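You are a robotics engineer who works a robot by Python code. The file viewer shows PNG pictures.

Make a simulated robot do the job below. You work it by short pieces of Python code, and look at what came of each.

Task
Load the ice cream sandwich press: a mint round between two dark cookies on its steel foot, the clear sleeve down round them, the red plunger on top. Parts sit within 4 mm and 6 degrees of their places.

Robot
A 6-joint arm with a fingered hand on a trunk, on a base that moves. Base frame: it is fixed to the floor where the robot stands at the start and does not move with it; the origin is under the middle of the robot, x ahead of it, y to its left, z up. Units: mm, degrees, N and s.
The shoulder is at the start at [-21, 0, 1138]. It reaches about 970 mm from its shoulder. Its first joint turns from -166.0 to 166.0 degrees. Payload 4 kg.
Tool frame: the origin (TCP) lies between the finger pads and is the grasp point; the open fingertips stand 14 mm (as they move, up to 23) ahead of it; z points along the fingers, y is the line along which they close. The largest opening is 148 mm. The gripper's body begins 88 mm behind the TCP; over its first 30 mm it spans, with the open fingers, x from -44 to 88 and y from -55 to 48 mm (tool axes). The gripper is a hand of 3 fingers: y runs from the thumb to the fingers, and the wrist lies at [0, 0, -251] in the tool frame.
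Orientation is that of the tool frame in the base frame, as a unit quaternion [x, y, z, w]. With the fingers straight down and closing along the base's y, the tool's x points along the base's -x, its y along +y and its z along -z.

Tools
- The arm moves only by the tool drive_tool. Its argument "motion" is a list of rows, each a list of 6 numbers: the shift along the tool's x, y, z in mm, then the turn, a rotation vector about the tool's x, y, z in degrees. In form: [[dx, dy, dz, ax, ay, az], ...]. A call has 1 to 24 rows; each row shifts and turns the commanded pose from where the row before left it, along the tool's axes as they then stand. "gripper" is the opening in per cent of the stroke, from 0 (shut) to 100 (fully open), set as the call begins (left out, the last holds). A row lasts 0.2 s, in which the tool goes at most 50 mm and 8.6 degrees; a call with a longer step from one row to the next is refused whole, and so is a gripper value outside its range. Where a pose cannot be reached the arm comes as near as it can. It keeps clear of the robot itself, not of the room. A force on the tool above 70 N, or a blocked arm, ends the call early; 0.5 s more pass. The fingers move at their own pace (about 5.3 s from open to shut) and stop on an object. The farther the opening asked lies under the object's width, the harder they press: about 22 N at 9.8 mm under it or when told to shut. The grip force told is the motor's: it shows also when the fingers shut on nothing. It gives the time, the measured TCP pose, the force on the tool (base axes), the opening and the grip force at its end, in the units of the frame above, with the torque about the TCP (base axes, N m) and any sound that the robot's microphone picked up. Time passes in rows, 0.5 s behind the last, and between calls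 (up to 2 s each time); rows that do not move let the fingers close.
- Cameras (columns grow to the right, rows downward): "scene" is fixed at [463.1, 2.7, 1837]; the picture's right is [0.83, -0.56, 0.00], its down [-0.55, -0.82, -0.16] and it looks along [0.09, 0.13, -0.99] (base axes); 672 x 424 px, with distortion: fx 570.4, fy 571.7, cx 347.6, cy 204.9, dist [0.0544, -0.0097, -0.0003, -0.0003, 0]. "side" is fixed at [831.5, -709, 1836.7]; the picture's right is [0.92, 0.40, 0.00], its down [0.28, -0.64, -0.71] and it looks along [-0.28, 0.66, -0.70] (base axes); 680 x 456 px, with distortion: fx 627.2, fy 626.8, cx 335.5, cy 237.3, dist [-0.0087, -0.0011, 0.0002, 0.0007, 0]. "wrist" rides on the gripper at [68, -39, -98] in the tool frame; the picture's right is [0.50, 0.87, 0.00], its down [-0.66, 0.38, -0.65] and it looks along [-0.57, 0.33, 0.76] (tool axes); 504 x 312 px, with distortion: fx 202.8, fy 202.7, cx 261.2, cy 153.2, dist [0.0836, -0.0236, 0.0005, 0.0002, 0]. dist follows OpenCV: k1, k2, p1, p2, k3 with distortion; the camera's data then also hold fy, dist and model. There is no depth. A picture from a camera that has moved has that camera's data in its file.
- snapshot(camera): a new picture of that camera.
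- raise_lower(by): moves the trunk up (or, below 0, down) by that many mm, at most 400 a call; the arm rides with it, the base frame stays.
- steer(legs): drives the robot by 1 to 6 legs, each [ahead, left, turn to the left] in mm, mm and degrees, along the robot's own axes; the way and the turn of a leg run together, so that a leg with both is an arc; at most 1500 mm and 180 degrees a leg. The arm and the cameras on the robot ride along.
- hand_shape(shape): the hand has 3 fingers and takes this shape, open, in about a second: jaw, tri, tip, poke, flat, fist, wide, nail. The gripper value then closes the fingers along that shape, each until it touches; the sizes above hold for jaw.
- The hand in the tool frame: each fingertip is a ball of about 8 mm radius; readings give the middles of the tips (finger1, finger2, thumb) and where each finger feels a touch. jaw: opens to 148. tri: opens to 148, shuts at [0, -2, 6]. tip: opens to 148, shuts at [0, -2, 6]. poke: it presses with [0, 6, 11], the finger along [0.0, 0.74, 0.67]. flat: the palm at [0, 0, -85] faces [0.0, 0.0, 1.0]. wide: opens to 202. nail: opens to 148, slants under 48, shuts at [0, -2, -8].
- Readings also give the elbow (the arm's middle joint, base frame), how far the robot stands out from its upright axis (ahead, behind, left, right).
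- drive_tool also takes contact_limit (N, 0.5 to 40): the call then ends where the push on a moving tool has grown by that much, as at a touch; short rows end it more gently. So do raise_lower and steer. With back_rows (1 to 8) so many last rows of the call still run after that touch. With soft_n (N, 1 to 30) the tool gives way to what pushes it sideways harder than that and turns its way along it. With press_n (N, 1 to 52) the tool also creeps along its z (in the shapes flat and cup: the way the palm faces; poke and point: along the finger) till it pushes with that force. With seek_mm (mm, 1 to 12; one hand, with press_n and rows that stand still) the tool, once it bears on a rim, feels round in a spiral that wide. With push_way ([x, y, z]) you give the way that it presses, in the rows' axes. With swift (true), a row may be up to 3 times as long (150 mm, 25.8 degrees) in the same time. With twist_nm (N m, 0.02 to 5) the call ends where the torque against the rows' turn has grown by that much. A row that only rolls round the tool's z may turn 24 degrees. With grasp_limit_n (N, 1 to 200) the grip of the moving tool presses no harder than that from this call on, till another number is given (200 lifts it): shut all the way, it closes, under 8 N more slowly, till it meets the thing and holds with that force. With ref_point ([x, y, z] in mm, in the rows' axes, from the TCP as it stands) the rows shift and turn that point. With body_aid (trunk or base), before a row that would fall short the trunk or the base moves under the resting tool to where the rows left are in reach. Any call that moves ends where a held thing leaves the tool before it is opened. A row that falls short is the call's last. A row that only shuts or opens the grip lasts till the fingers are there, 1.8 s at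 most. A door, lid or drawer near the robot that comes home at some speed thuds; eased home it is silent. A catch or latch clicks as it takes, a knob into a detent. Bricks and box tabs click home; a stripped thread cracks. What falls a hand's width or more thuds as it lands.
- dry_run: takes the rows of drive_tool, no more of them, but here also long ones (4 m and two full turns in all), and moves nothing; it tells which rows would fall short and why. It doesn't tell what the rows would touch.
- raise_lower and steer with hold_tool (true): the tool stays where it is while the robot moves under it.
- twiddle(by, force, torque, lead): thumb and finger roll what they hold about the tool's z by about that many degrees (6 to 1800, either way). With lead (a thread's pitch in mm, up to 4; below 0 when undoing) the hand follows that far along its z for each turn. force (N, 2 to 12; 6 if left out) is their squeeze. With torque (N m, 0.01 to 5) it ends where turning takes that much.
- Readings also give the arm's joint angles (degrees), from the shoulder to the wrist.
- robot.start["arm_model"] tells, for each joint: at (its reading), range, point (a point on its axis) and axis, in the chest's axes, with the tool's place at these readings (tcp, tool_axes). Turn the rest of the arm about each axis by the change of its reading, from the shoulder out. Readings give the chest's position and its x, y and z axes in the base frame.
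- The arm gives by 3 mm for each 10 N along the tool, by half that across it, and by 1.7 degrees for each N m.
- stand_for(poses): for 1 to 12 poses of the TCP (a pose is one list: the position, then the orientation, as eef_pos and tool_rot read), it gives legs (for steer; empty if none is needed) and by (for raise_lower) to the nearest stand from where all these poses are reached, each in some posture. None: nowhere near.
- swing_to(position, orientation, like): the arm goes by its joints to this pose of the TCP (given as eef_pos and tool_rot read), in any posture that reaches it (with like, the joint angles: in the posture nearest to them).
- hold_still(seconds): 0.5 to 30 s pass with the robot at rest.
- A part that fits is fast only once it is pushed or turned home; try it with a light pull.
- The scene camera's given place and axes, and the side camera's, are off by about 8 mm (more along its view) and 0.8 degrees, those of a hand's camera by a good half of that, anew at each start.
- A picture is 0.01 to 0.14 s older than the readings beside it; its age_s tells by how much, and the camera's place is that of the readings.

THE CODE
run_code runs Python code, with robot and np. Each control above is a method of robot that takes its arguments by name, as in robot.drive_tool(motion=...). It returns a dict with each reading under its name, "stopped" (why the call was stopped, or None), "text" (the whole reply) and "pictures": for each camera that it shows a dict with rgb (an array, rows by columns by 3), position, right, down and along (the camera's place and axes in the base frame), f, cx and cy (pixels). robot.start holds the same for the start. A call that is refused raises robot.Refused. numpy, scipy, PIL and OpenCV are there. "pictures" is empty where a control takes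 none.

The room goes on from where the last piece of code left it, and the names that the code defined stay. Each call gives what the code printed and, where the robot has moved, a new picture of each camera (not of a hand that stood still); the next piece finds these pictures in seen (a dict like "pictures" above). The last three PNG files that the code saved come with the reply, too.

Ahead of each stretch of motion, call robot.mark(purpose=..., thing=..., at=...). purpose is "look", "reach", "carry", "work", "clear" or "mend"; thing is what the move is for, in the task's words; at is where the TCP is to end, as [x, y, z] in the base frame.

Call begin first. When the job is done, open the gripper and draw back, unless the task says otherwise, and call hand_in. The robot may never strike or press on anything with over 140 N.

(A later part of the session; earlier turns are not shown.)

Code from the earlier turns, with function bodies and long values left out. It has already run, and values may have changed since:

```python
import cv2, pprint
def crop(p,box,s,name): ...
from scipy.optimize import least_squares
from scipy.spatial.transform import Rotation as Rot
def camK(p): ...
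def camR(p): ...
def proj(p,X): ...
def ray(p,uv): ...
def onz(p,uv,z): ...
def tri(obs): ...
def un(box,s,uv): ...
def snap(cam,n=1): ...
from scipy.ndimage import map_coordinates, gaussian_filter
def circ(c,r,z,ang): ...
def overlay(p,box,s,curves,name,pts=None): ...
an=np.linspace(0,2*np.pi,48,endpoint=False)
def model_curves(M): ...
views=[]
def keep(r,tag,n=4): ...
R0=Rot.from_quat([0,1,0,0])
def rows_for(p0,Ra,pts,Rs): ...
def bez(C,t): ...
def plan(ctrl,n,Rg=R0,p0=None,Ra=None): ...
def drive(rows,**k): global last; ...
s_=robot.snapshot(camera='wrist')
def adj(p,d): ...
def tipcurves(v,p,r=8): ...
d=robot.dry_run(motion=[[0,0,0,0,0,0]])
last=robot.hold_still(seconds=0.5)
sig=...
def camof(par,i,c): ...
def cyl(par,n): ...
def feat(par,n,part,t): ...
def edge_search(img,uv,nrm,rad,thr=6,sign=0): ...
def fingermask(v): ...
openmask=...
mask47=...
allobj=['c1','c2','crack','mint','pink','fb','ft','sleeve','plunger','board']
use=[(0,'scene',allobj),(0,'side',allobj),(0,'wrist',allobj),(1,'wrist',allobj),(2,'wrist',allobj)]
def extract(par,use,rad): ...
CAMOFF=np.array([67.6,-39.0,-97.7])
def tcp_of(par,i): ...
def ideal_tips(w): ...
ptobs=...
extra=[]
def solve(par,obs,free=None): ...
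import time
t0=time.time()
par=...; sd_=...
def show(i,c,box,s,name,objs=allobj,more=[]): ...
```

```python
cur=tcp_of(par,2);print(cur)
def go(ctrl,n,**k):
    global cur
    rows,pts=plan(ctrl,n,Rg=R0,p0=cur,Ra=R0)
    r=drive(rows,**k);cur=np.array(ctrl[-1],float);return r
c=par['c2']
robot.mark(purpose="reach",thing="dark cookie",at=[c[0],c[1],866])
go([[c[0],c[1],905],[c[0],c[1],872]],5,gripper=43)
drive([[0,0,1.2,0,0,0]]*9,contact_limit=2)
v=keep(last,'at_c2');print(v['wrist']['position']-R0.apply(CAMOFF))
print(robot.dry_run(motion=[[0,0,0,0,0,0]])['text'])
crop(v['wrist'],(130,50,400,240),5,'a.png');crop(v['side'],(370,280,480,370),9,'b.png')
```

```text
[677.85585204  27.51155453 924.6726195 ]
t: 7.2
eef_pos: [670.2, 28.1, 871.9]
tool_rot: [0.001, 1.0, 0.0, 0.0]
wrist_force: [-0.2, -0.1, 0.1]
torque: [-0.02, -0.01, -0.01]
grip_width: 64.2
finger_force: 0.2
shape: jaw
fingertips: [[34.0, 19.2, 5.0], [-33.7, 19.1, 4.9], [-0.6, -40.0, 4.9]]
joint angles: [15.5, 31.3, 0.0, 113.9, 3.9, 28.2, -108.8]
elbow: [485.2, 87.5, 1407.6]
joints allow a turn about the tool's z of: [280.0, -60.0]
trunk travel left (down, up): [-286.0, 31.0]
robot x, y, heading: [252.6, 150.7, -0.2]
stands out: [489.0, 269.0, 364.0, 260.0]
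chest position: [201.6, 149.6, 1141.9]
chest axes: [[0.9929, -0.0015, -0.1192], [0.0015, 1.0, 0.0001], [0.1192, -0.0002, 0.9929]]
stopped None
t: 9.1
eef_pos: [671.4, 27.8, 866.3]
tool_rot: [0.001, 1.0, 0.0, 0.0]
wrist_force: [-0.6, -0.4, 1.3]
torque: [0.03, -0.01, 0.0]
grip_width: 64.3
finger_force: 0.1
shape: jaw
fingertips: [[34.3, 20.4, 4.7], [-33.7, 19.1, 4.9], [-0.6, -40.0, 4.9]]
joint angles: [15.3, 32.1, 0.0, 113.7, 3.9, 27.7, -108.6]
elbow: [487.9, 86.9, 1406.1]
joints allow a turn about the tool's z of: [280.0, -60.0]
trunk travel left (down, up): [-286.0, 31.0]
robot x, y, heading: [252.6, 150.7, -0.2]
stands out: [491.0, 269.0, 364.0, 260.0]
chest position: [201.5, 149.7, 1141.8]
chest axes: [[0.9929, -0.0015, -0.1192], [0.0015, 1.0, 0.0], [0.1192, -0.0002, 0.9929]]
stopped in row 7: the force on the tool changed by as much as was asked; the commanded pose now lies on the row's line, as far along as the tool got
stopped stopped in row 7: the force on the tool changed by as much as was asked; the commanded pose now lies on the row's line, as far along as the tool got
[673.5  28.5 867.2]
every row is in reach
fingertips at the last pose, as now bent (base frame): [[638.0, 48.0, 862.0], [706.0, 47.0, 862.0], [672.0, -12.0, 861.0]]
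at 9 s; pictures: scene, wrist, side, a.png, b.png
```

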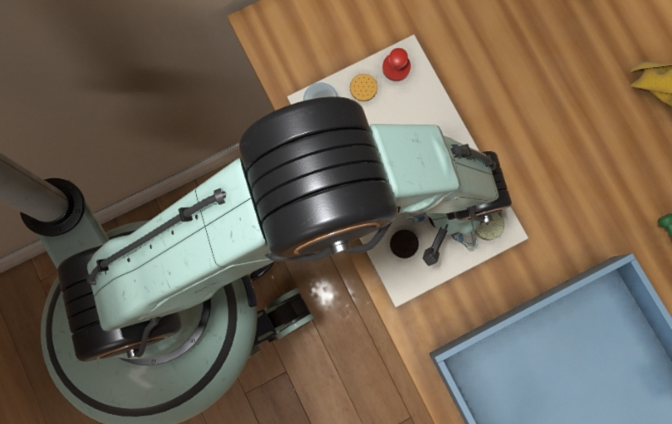

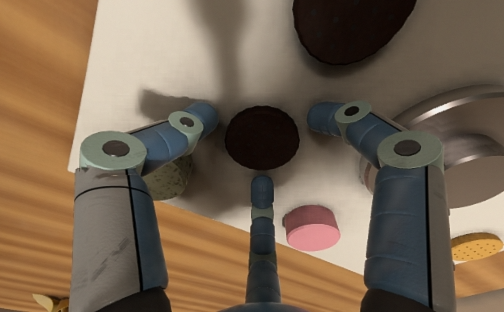

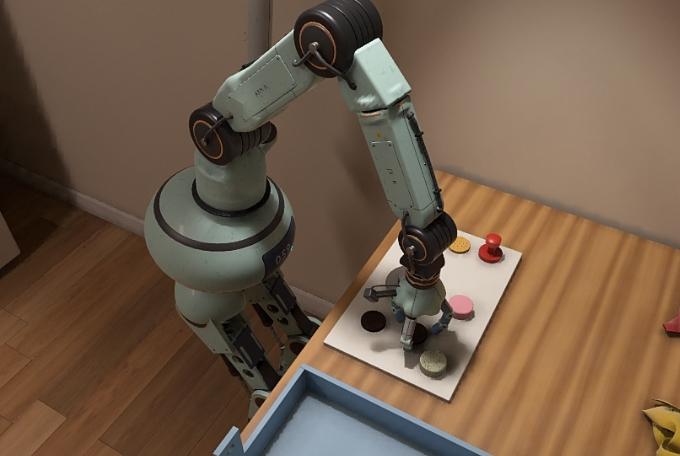

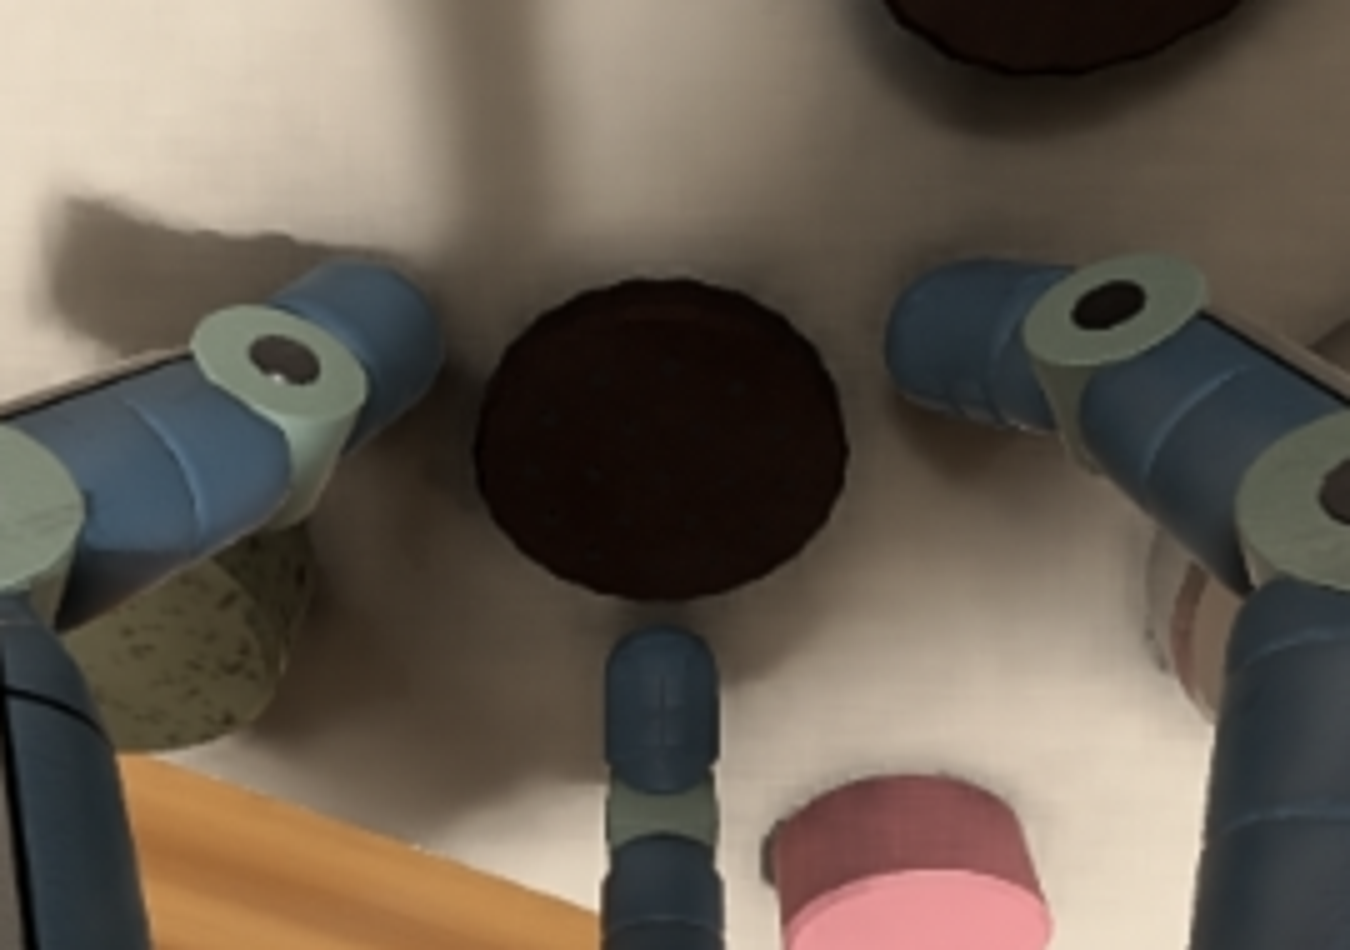

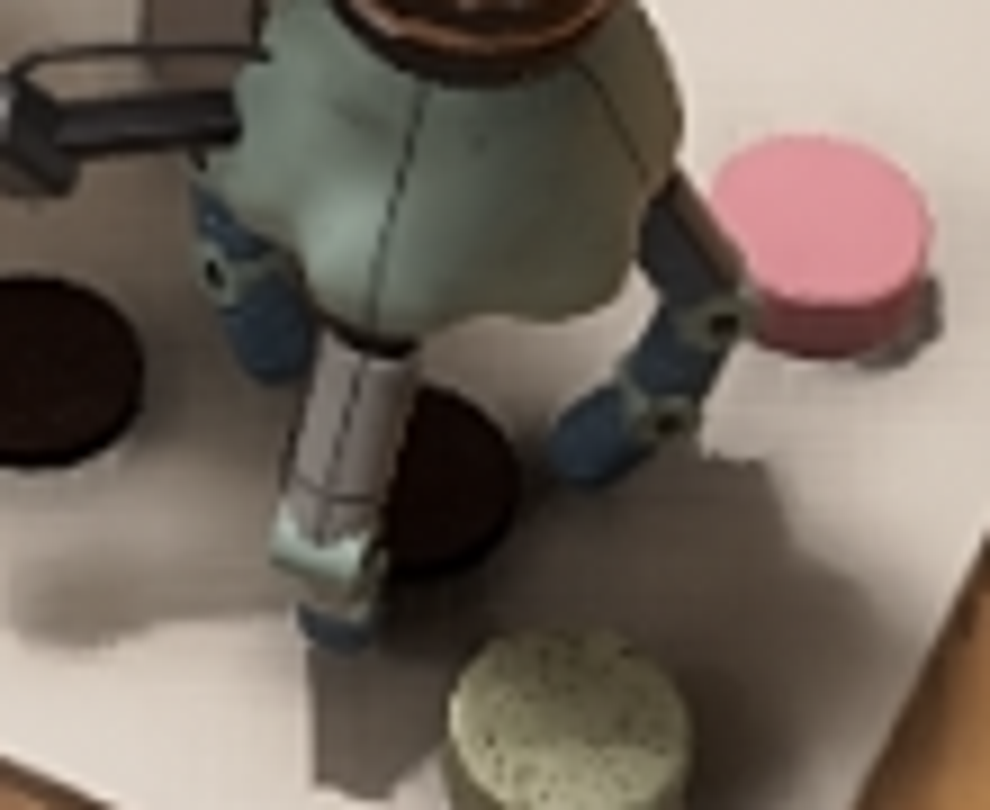

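```python
Z=[0,0,0,0,0,0]
robot.mark(purpose="reach",thing="dark cookie",at=[c[0],c[1],866.5])
drive([Z],gripper=0,grasp_limit_n=6)
v=keep(last,'grip_c2');print(v['wrist']['position']-R0.apply(CAMOFF))
def gam(p,g=.6):
    q=dict(p);q['rgb']=255*(np.asarray(p['rgb'],float)/255)**g;return q
crop(gam(v['wrist']),(160,70,370,220),6,'a.png');crop(gam(v['side']),(370,280,480,370),9,'b.png')
```

```text
t: 10.4
eef_pos: [671.5, 27.8, 866.3]
tool_rot: [0.001, 1.0, 0.0, 0.0]
wrist_force: [-0.2, 0.0, 1.1]
mean force: [0.17, 0.29, 2.23]
torque: [0.02, 0.0, -0.05]
grip_width: 45.7
finger_force: 5.7
shape: jaw
fingertips: [[27.7, 15.2, 6.1], [-26.3, 15.4, 5.8], [0.1, -30.0, 6.5]]
touch: [[22.2, 12.2, 7.4], [-22.3, 13.1, 8.9], [-0.1, -24.3, 6.5]]
joint angles: [15.4, 32.1, 0.0, 113.7, 4.0, 27.7, -108.8]
elbow: [486.8, 87.4, 1407.2]
joints allow a turn about the tool's z of: [280.0, -60.0]
trunk travel left (down, up): [-286.0, 31.0]
robot x, y, heading: [252.6, 150.7, -0.2]
stands out: [485.0, 269.0, 364.0, 260.0]
chest position: [201.5, 149.7, 1141.8]
chest axes: [[0.9929, -0.0015, -0.1191], [0.0015, 1.0, 0.0], [0.1191, -0.0002, 0.9929]]
stopped None
[672.1  27.3 867.9]
at 10 s; pictures: scene, wrist, side, a.png, b.png
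```

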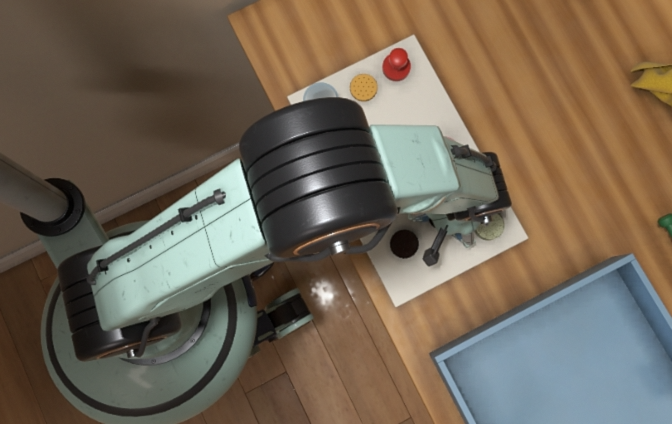

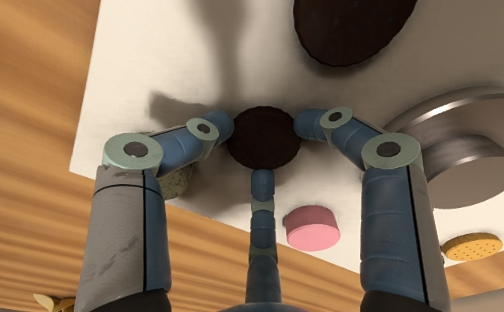

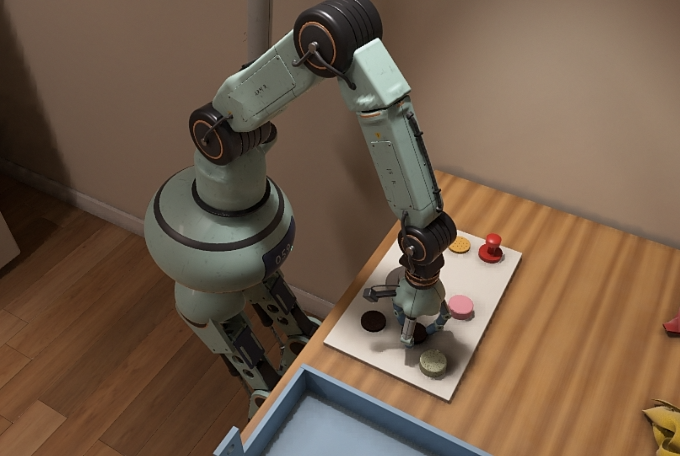

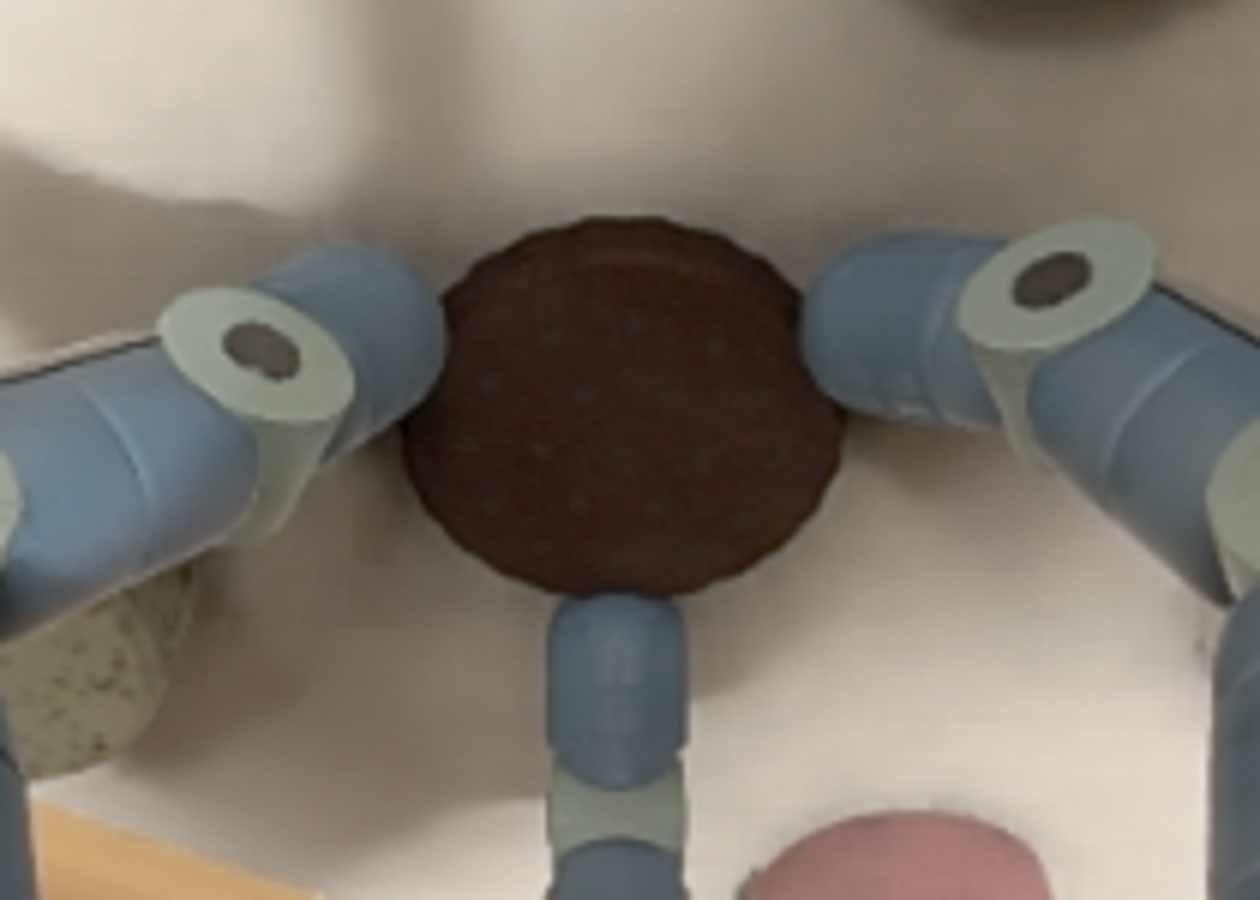

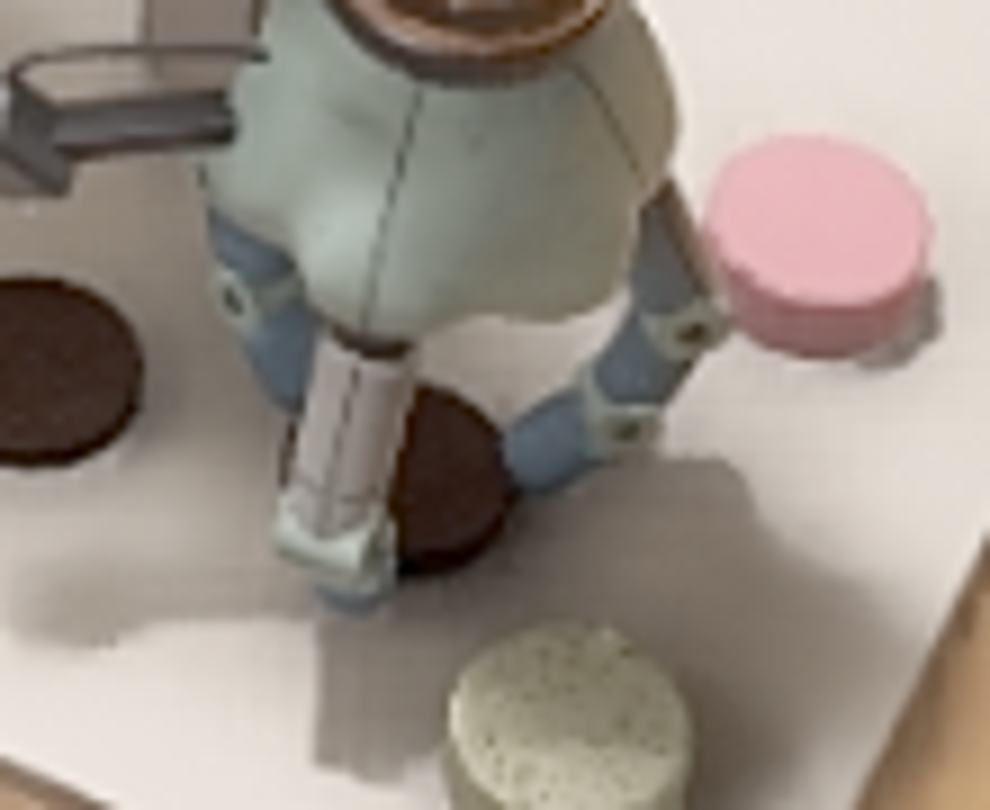

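```python
cur=np.array([c[0],c[1],866.8]);F=par['foot'].copy()
robot.mark(purpose="carry",thing="dark cookie",at=[F[0],F[1],896])
go([[c[0],c[1],935],[c[0],c[1],935],[F[0],F[1],945],[F[0],F[1],910]],12)
v=keep(last,'c2_over_foot',6);print(v['wrist']['position']-R0.apply(CAMOFF))
crop(gam(v['wrist']),(140,30,390,220),6,'a.png');crop(gam(v['side']),(360,230,470,320),9,'b.png')
```

```text
t: 13.2
eef_pos: [623.2, 142.8, 908.4]
tool_rot: [0.001, 1.0, 0.0, 0.0]
wrist_force: [0.5, -0.7, -0.1]
torque: [0.0, 0.0, 0.01]
grip_width: 45.5
finger_force: 5.5
shape: jaw
fingertips: [[27.7, 15.2, 6.1], [-26.3, 15.4, 5.8], [0.1, -30.0, 6.5]]
touch: [[21.9, 11.8, 7.0], [-22.7, 13.4, 6.7], [0.5, -23.8, 7.2]]
joint angles: [0.9, 20.4, 0.0, 126.3, 0.2, 26.4, -91.0]
elbow: [439.4, 147.9, 1456.9]
joints allow a turn about the tool's z of: [260.0, -80.0]
trunk travel left (down, up): [-286.0, 31.0]
robot x, y, heading: [252.6, 150.7, -0.2]
stands out: [437.0, 269.0, 364.0, 260.0]
chest position: [201.6, 149.7, 1141.9]
chest axes: [[0.9929, -0.0015, -0.1192], [0.0015, 1.0, 0.0], [0.1192, -0.0002, 0.9929]]
stopped None
[623.8 141.6 910.1]
at 13 s; pictures: scene, wrist, side, a.png, b.png
```

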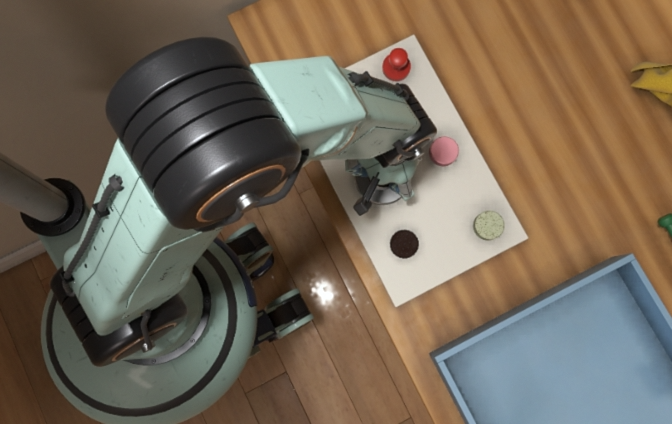

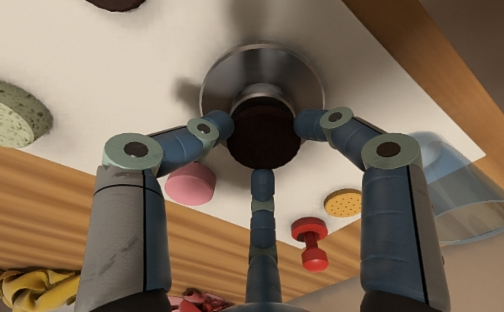

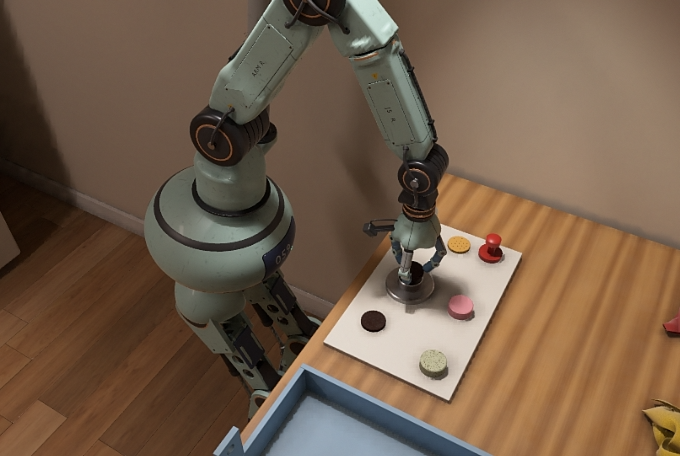

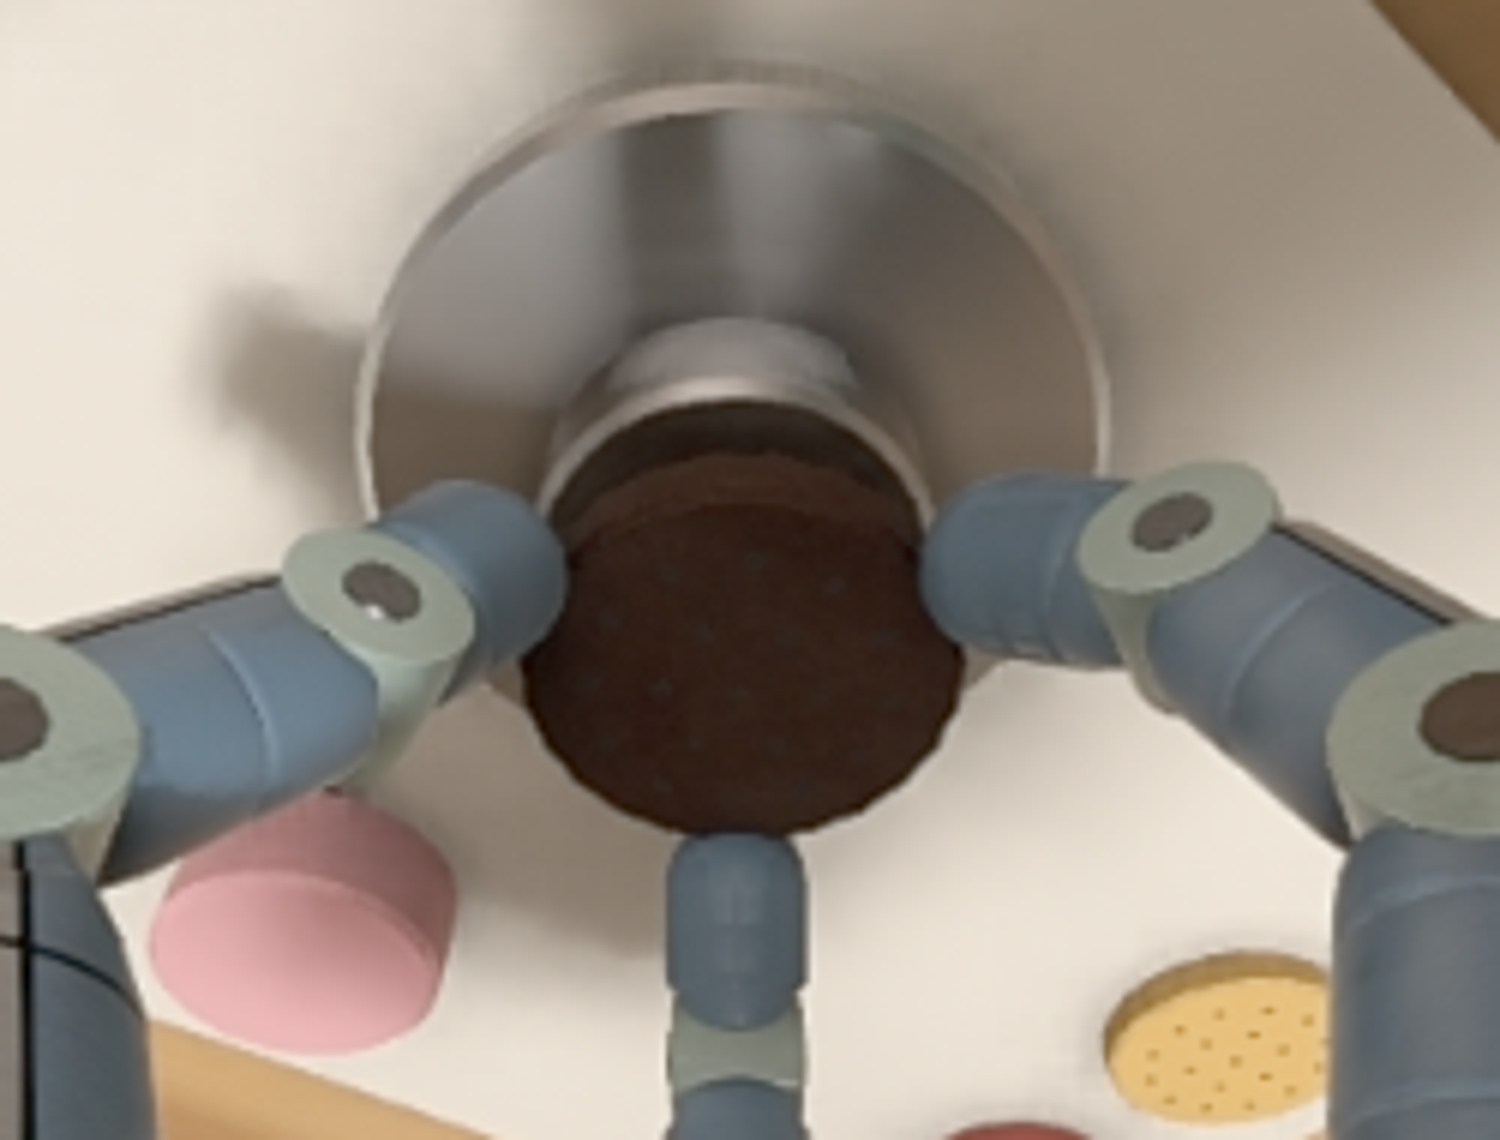

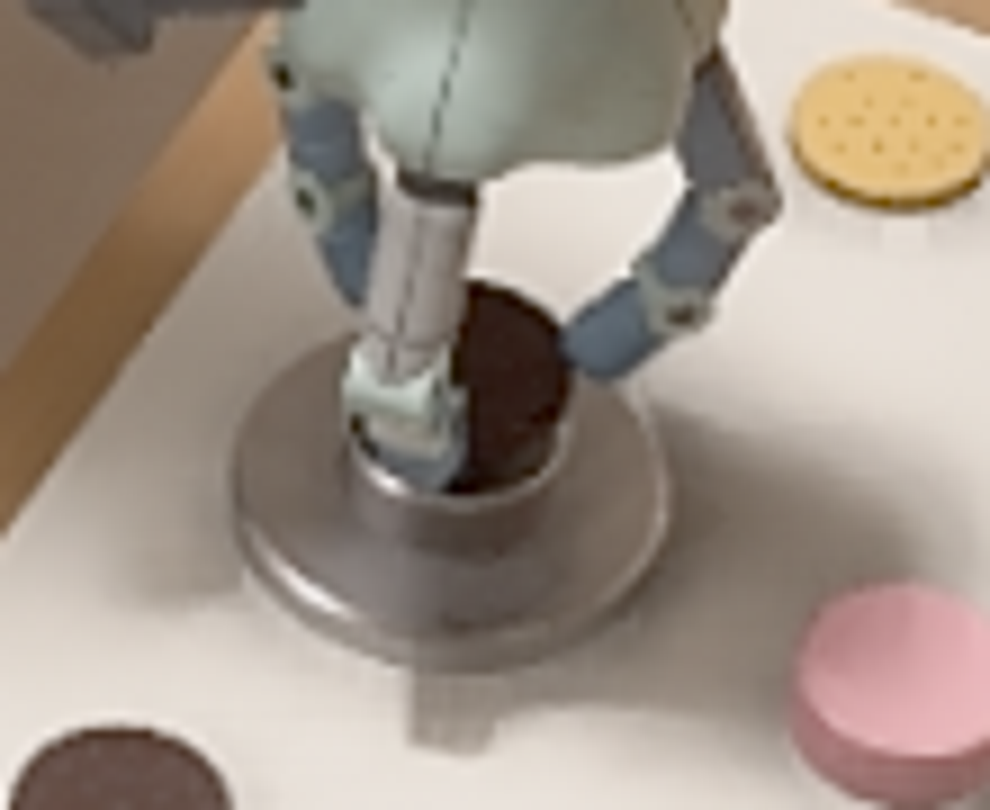

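```python
def addviews():
    for i in range(len(views)):
        if 'v%d'%i not in par: par['v%d'%i]=np.zeros(6); sig['v%d'%i]=np.array([1,1,1,.1,.1,.1])
addviews()
par['mint2']=onz(camof(par,0,'scene'),(489.3,224.8),871.5)[0][:2];print(par['mint2'])
par['c2g']=par['c2'].copy()
par['r1']=np.array([47.5,10.]);par['r3']=np.array([22.5,29.])
_cyl=cyl
def cyl(par,n):
    zb=par['zb'][0]
    if n in('mint2',): return par[n],par['ice'][0],zb,zb+par['ice'][1]
    if n in('c2g',): return par[n],par['ck'][0],zb,zb+par['ck'][1]
    if n in('r1','r3'): return par['foot'],par[n][0],zb+par[n][1],zb+par[n][1]
    if n.startswith('h_'):
        d=par[n.split('_')[1]]; return par[n][:2],d[0],par[n][2],par[n][2]+d[1]
    return _cyl(par,n)
mask43=[[(65,312),(72,130),(162,105),(200,95),(224,108),(220,135),(195,160),(160,182),(180,312)],[(352,312),(370,168),(335,138),(302,128),(306,96),(380,94),(410,125),(448,130),(460,312)],[(242,312),(247,171),(278,171),(286,312)]]
mask31=[[(80,312),(98,132),(180,112),(215,104),(240,116),(238,138),(215,160),(165,182),(185,312)],[(348,312),(358,170),(322,152),(290,136),(290,106),(358,102),(385,128),(425,132),(445,312)],[(242,312),(247,165),(278,165),(286,312)]]
views[3]['mask']=mask43;views[4]['mask']=mask31
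views[5]['mask']=mask31+[[(226,125),(240,108),(262,102),(285,107),(304,130),(304,175),(222,175)]]
use+= [(3,'wrist',['c1','c2','crack','pink','fb','board']),(4,'wrist',['c1','c2g','crack','pink','fb','board']),
       (5,'wrist',['c1','crack','pink','fb','board','plunger','mint2','r1','r3','ft']),(5,'scene',['mint2']),(5,'side',['mint2']),(2,'wrist',['r1','r3'])]
for rad in (3,1.5):
    obs=extract(par,use,rad);par,sd_,cost=solve(par,obs);print(cost,sum(len(o[4]) for o in obs))
for k in par: print(k,par[k].round(2),sd_[k].round(2))
def c2w(p,Y): return np.array(Y)@camR(p)+p['position']
def w2c(p,X): return (np.array(X)-p['position'])@camR(p).T
ckc=w2c(camof(par,4,'wrist'),np.r_[par['c2g'],par['zb']])
H=c2w(camof(par,5,'wrist'),ckc);print('held',H,'foot',par['foot'],par['zb']+par['r3'][1],[tcp_of(par,i).round(1) for i in range(2,6)])
par['h_ck']=H
show(5,'wrist',(0,0,504,290),3,'a.png',['c1','crack','pink','fb','board','plunger','mint2','sleeve'])
show(5,'wrist',(190,30,340,180),8,'b.png',['fb','r1','r3','ft','h_ck'])
del par['h_ck']
```

```text
[726.65997702 -29.45738392]
303.6576086693904 2604
214.09666694212606 2594
wm [-0.45 -2.82 -5.23 -0.13 -0.08 -0.05] [0.64 0.56 1.02 0.06 0.1  0.13]
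scene [-1.96 -1.27  2.3   0.19  0.12  0.58] [3.02 2.96 2.17 0.17 0.17 0.16]
side [ 7.58  3.35  3.57 -0.29  0.59 -0.23] [2.83 2.2  2.81 0.1  0.14 0.13]
zb [852.4] [1.09]
c1 [589.48  23.98] [0.7  0.82]
c2 [672.84  27.86] [0.72 0.83]
crack [685.83 295.71] [1.03 1.09]
mint [744.96  12.5 ] [0.78 0.89]
pink [737.75 120.04] [0.81 0.92]
foot [623.94 141.77] [0.77 0.88]
sleeve [599.11 296.59] [1.01 1.11]
plunger [755.81 294.79] [1.09 1.14]
ck [24.59  8.08] [0.08 0.15]
ice [24.72 19.9 ] [0.08 0.13]
fb [49.82 10.15] [0.17 0.36]
ft [24.4  25.28] [0.19 1.75]
sl [29.56 74.12] [0.22 0.66]
pl [24.61 12.12] [0.18 0.39]
board [667.98 136.42  -6.17 128.62 208.16] [0.78 0.91 0.15 0.3  0.47]
bias [-0.15 -0.29 -0.24] [0.06 0.05 0.04]
v0 [ 0.52  0.35  0.46 -0.02 -0.08 -0.  ] [0.87 0.75 0.85 0.07 0.07 0.06]
v1 [-0.75 -0.32 -0.57  0.    0.06 -0.03] [0.64 0.69 0.6  0.07 0.07 0.06]
v2 [ 0.32  0.42 -0.66  0.01 -0.03 -0.04] [0.49 0.48 0.47 0.07 0.06 0.05]
v3 [ 0.01 -0.71 -0.61 -0.01  0.03 -0.  ] [0.48 0.47 0.5  0.06 0.06 0.05]
v4 [ 0.01 -0.28  0.32 -0.06  0.02 -0.02] [0.48 0.48 0.5  0.06 0.06 0.05]
v5 [-0.12  0.46  0.84  0.07 -0.01  0.09] [0.54 0.52 0.51 0.07 0.06 0.05]
mint2 [727.18 -29.04] [0.78 0.88]
c2g [672.23  28.31] [0.74 0.84]
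r1 [47.84 12.2 ] [0.15 0.26]
r3 [23.85 29.98] [0.15 0.3 ]
held [624.70359456 143.15594018 894.73305583] foot [623.94352371 141.76500362] [882.37461472] [array([677.6,  27.5, 925.2]), array([672.8,  27.9, 867.2]), array([672.2,  27.2, 867.5]), array([624.7, 141.8, 909.8])]
at 13 s; pictures: a.png, b.png
```

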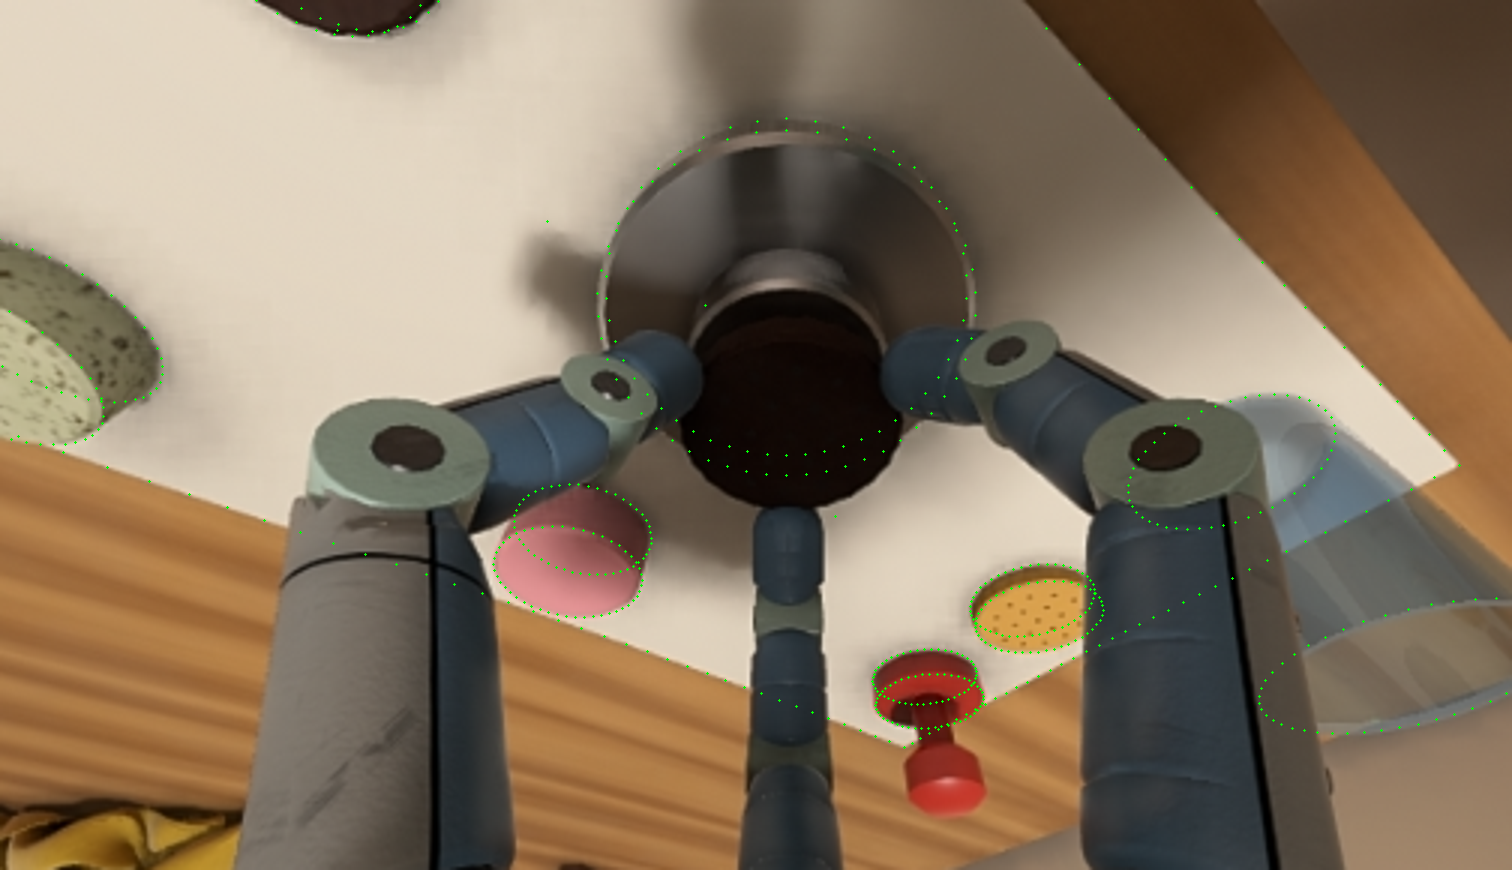

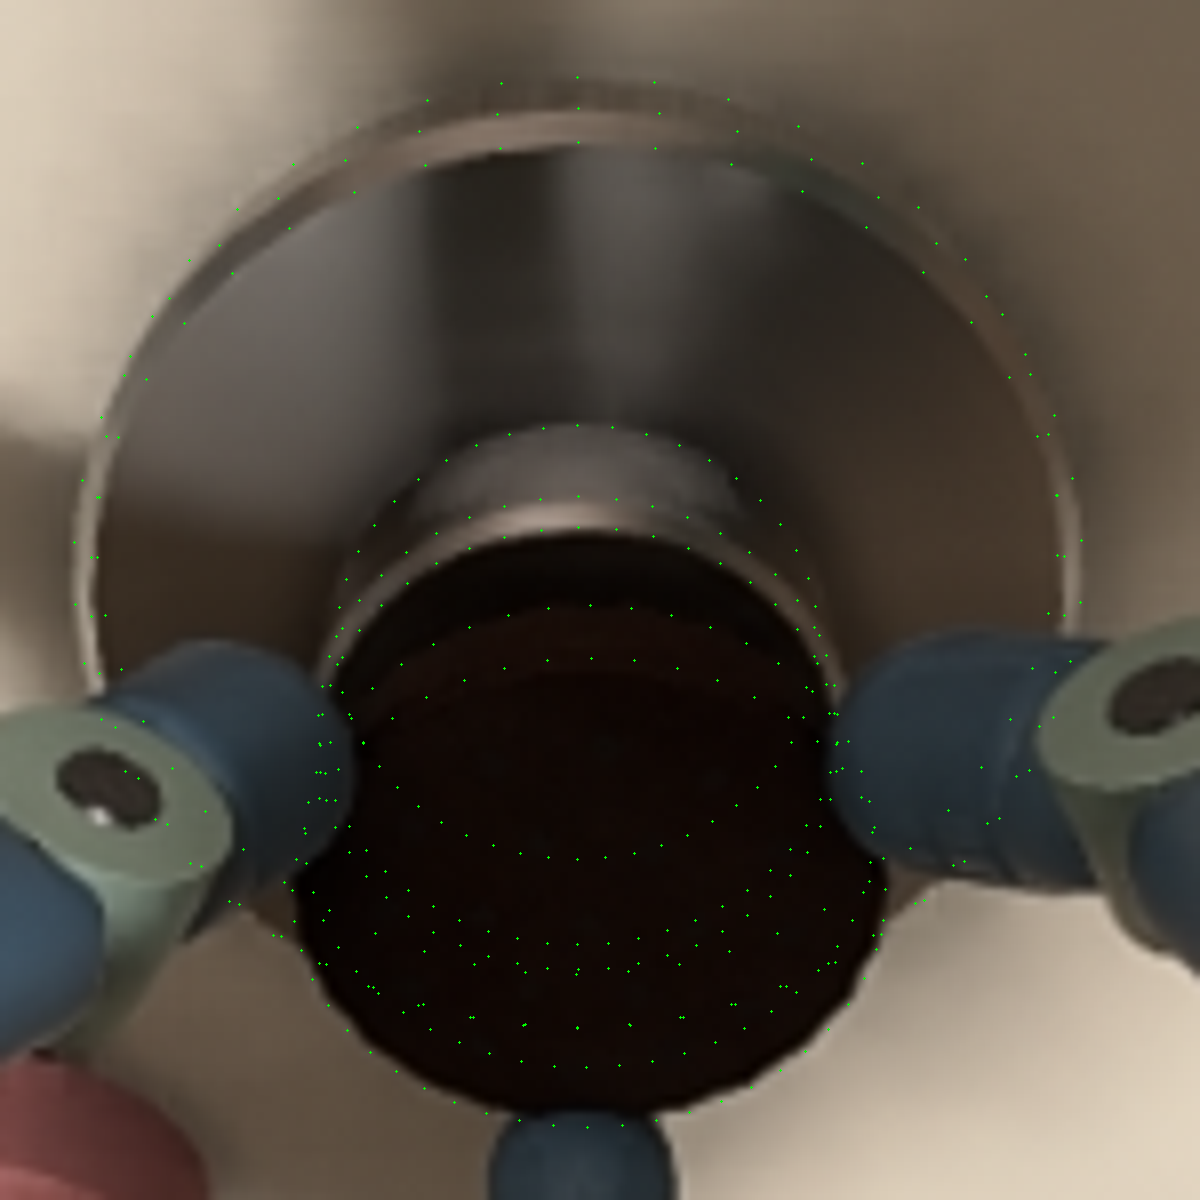

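```python
def locate(objs,mask,free=[],more=[],rads=(3,1.5)):
    global par
    addviews();i=len(views)-1;views[i]['mask']=mask
    u=[(i,'wrist',objs)]+[(i,c_,o) for c_,o in more]
    for rad in rads:
        ob=extract(par,u,rad);par,s_,cost=solve(par,ob,['v%d'%i]+free)
    print('view',i,'cost',round(cost,1),sum(len(o[4]) for o in ob),'d',par['v%d'%i].round(2),'tcp',tcp_of(par,i).round(2),[(k,par[k].round(2),s_[k].round(2)) for k in free])
    return i
F=par['foot'].copy();footobjs=['c1','crack','pink','fb','board','plunger','mint2','r1','ft']
maskck=views[5]['mask']
cur=tcp_of(par,5);d=F-H[:2]
robot.mark(purpose="carry",thing="dark cookie",at=[F[0],F[1],897])
go([cur+[d[0],d[1],-3],cur+[d[0],d[1],-9.5]],3)
v=keep(last,'c2_low');i=locate(footobjs,maskck)
H=c2w(camof(par,i,'wrist'),ckc);d=F-H[:2];print('held',H,d)
d=np.clip(d,-1.5,1.5)
rows=[list(R0.inv().apply([d[0]/2,d[1]/2,-1]))+[0,0,0]]*2+[[0,0,.8,0,0,0]]*5
drive([[float(a) for a in r_] for r_ in rows],contact_limit=1.5)
v=keep(last,'c2_down');i=locate(footobjs,maskck)
H=c2w(camof(par,i,'wrist'),ckc);print('held',H,F-H[:2])
crop(gam(v['wrist']),(160,40,370,200),6,'a.png');crop(gam(v['side']),(360,230,470,320),9,'b.png')
```

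```text
t: 14.1
eef_pos: [623.1, 140.8, 898.6]
tool_rot: [0.001, 1.0, 0.0, 0.0]
wrist_force: [-0.2, -0.6, 0.3]
torque: [0.0, -0.01, -0.02]
grip_width: 45.5
finger_force: 5.8
shape: jaw
fingertips: [[27.7, 15.2, 6.1], [-26.3, 15.4, 5.8], [0.1, -30.0, 6.5]]
touch: [[21.0, 12.3, 7.1], [-22.2, 13.1, 6.7], [1.3, -23.3, 8.4]]
joint angles: [1.2, 21.8, 0.0, 126.5, 0.3, 24.9, -91.5]
elbow: [445.0, 148.0, 1448.3]
joints allow a turn about the tool's z of: [260.0, -80.0]
trunk travel left (down, up): [-286.0, 31.0]
robot x, y, heading: [252.6, 150.7, -0.2]
stands out: [437.0, 269.0, 364.0, 260.0]
chest position: [201.6, 149.7, 1141.8]
chest axes: [[0.9929, -0.0015, -0.1192], [0.0015, 1.0, 0.0], [0.1192, -0.0002, 0.9929]]
stopped None
view 6 cost 31.6 191 d [-0.83  0.51  0.06  0.05 -0.07 -0.02] tcp [623.96 139.96 899.79] []
held [624.04426858 141.30281582 884.81243048] [-0.10074487  0.46218779]
t: 15.8
eef_pos: [623.5, 141.0, 896.5]
tool_rot: [0.001, 1.0, 0.0, 0.0]
wrist_force: [-0.6, 0.4, 0.9]
torque: [0.0, 0.03, 0.04]
grip_width: 45.8
finger_force: 6.2
shape: jaw
fingertips: [[27.7, 15.2, 6.1], [-27.1, 14.8, 6.2], [0.1, -30.0, 6.5]]
touch: [[21.2, 12.1, 6.4], [-22.2, 11.7, 6.8], [1.7, -24.2, 6.6]]
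joint angles: [1.2, 22.1, 0.0, 126.6, 0.3, 24.4, -91.5]
elbow: [446.6, 142.9, 1448.2]
joints allow a turn about the tool's z of: [260.0, -80.0]
trunk travel left (down, up): [-286.0, 31.0]
robot x, y, heading: [252.6, 150.7, -0.2]
stands out: [436.0, 269.0, 364.0, 260.0]
chest position: [201.5, 149.7, 1141.8]
chest axes: [[0.9929, -0.0015, -0.1191], [0.0015, 1.0, 0.0], [0.1191, -0.0002, 0.9929]]
stopped in row 6: the force on the tool changed by as much as was asked; the commanded pose now lies on the row's line, as far along as the tool got
stopped stopped in row 6: the force on the tool changed by as much as was asked; the commanded pose now lies on the row's line, as far along as the tool got
view 7 cost 34.3 194 d [ 0.02  0.16  0.8  -0.02 -0.05  0.07] tcp [623.43 139.5  897.2 ] []
held [623.51598166 140.83815208 882.21186138] [0.42754204 0.92685153]
at 16 s; pictures: scene, wrist, side, a.png, b.png
```

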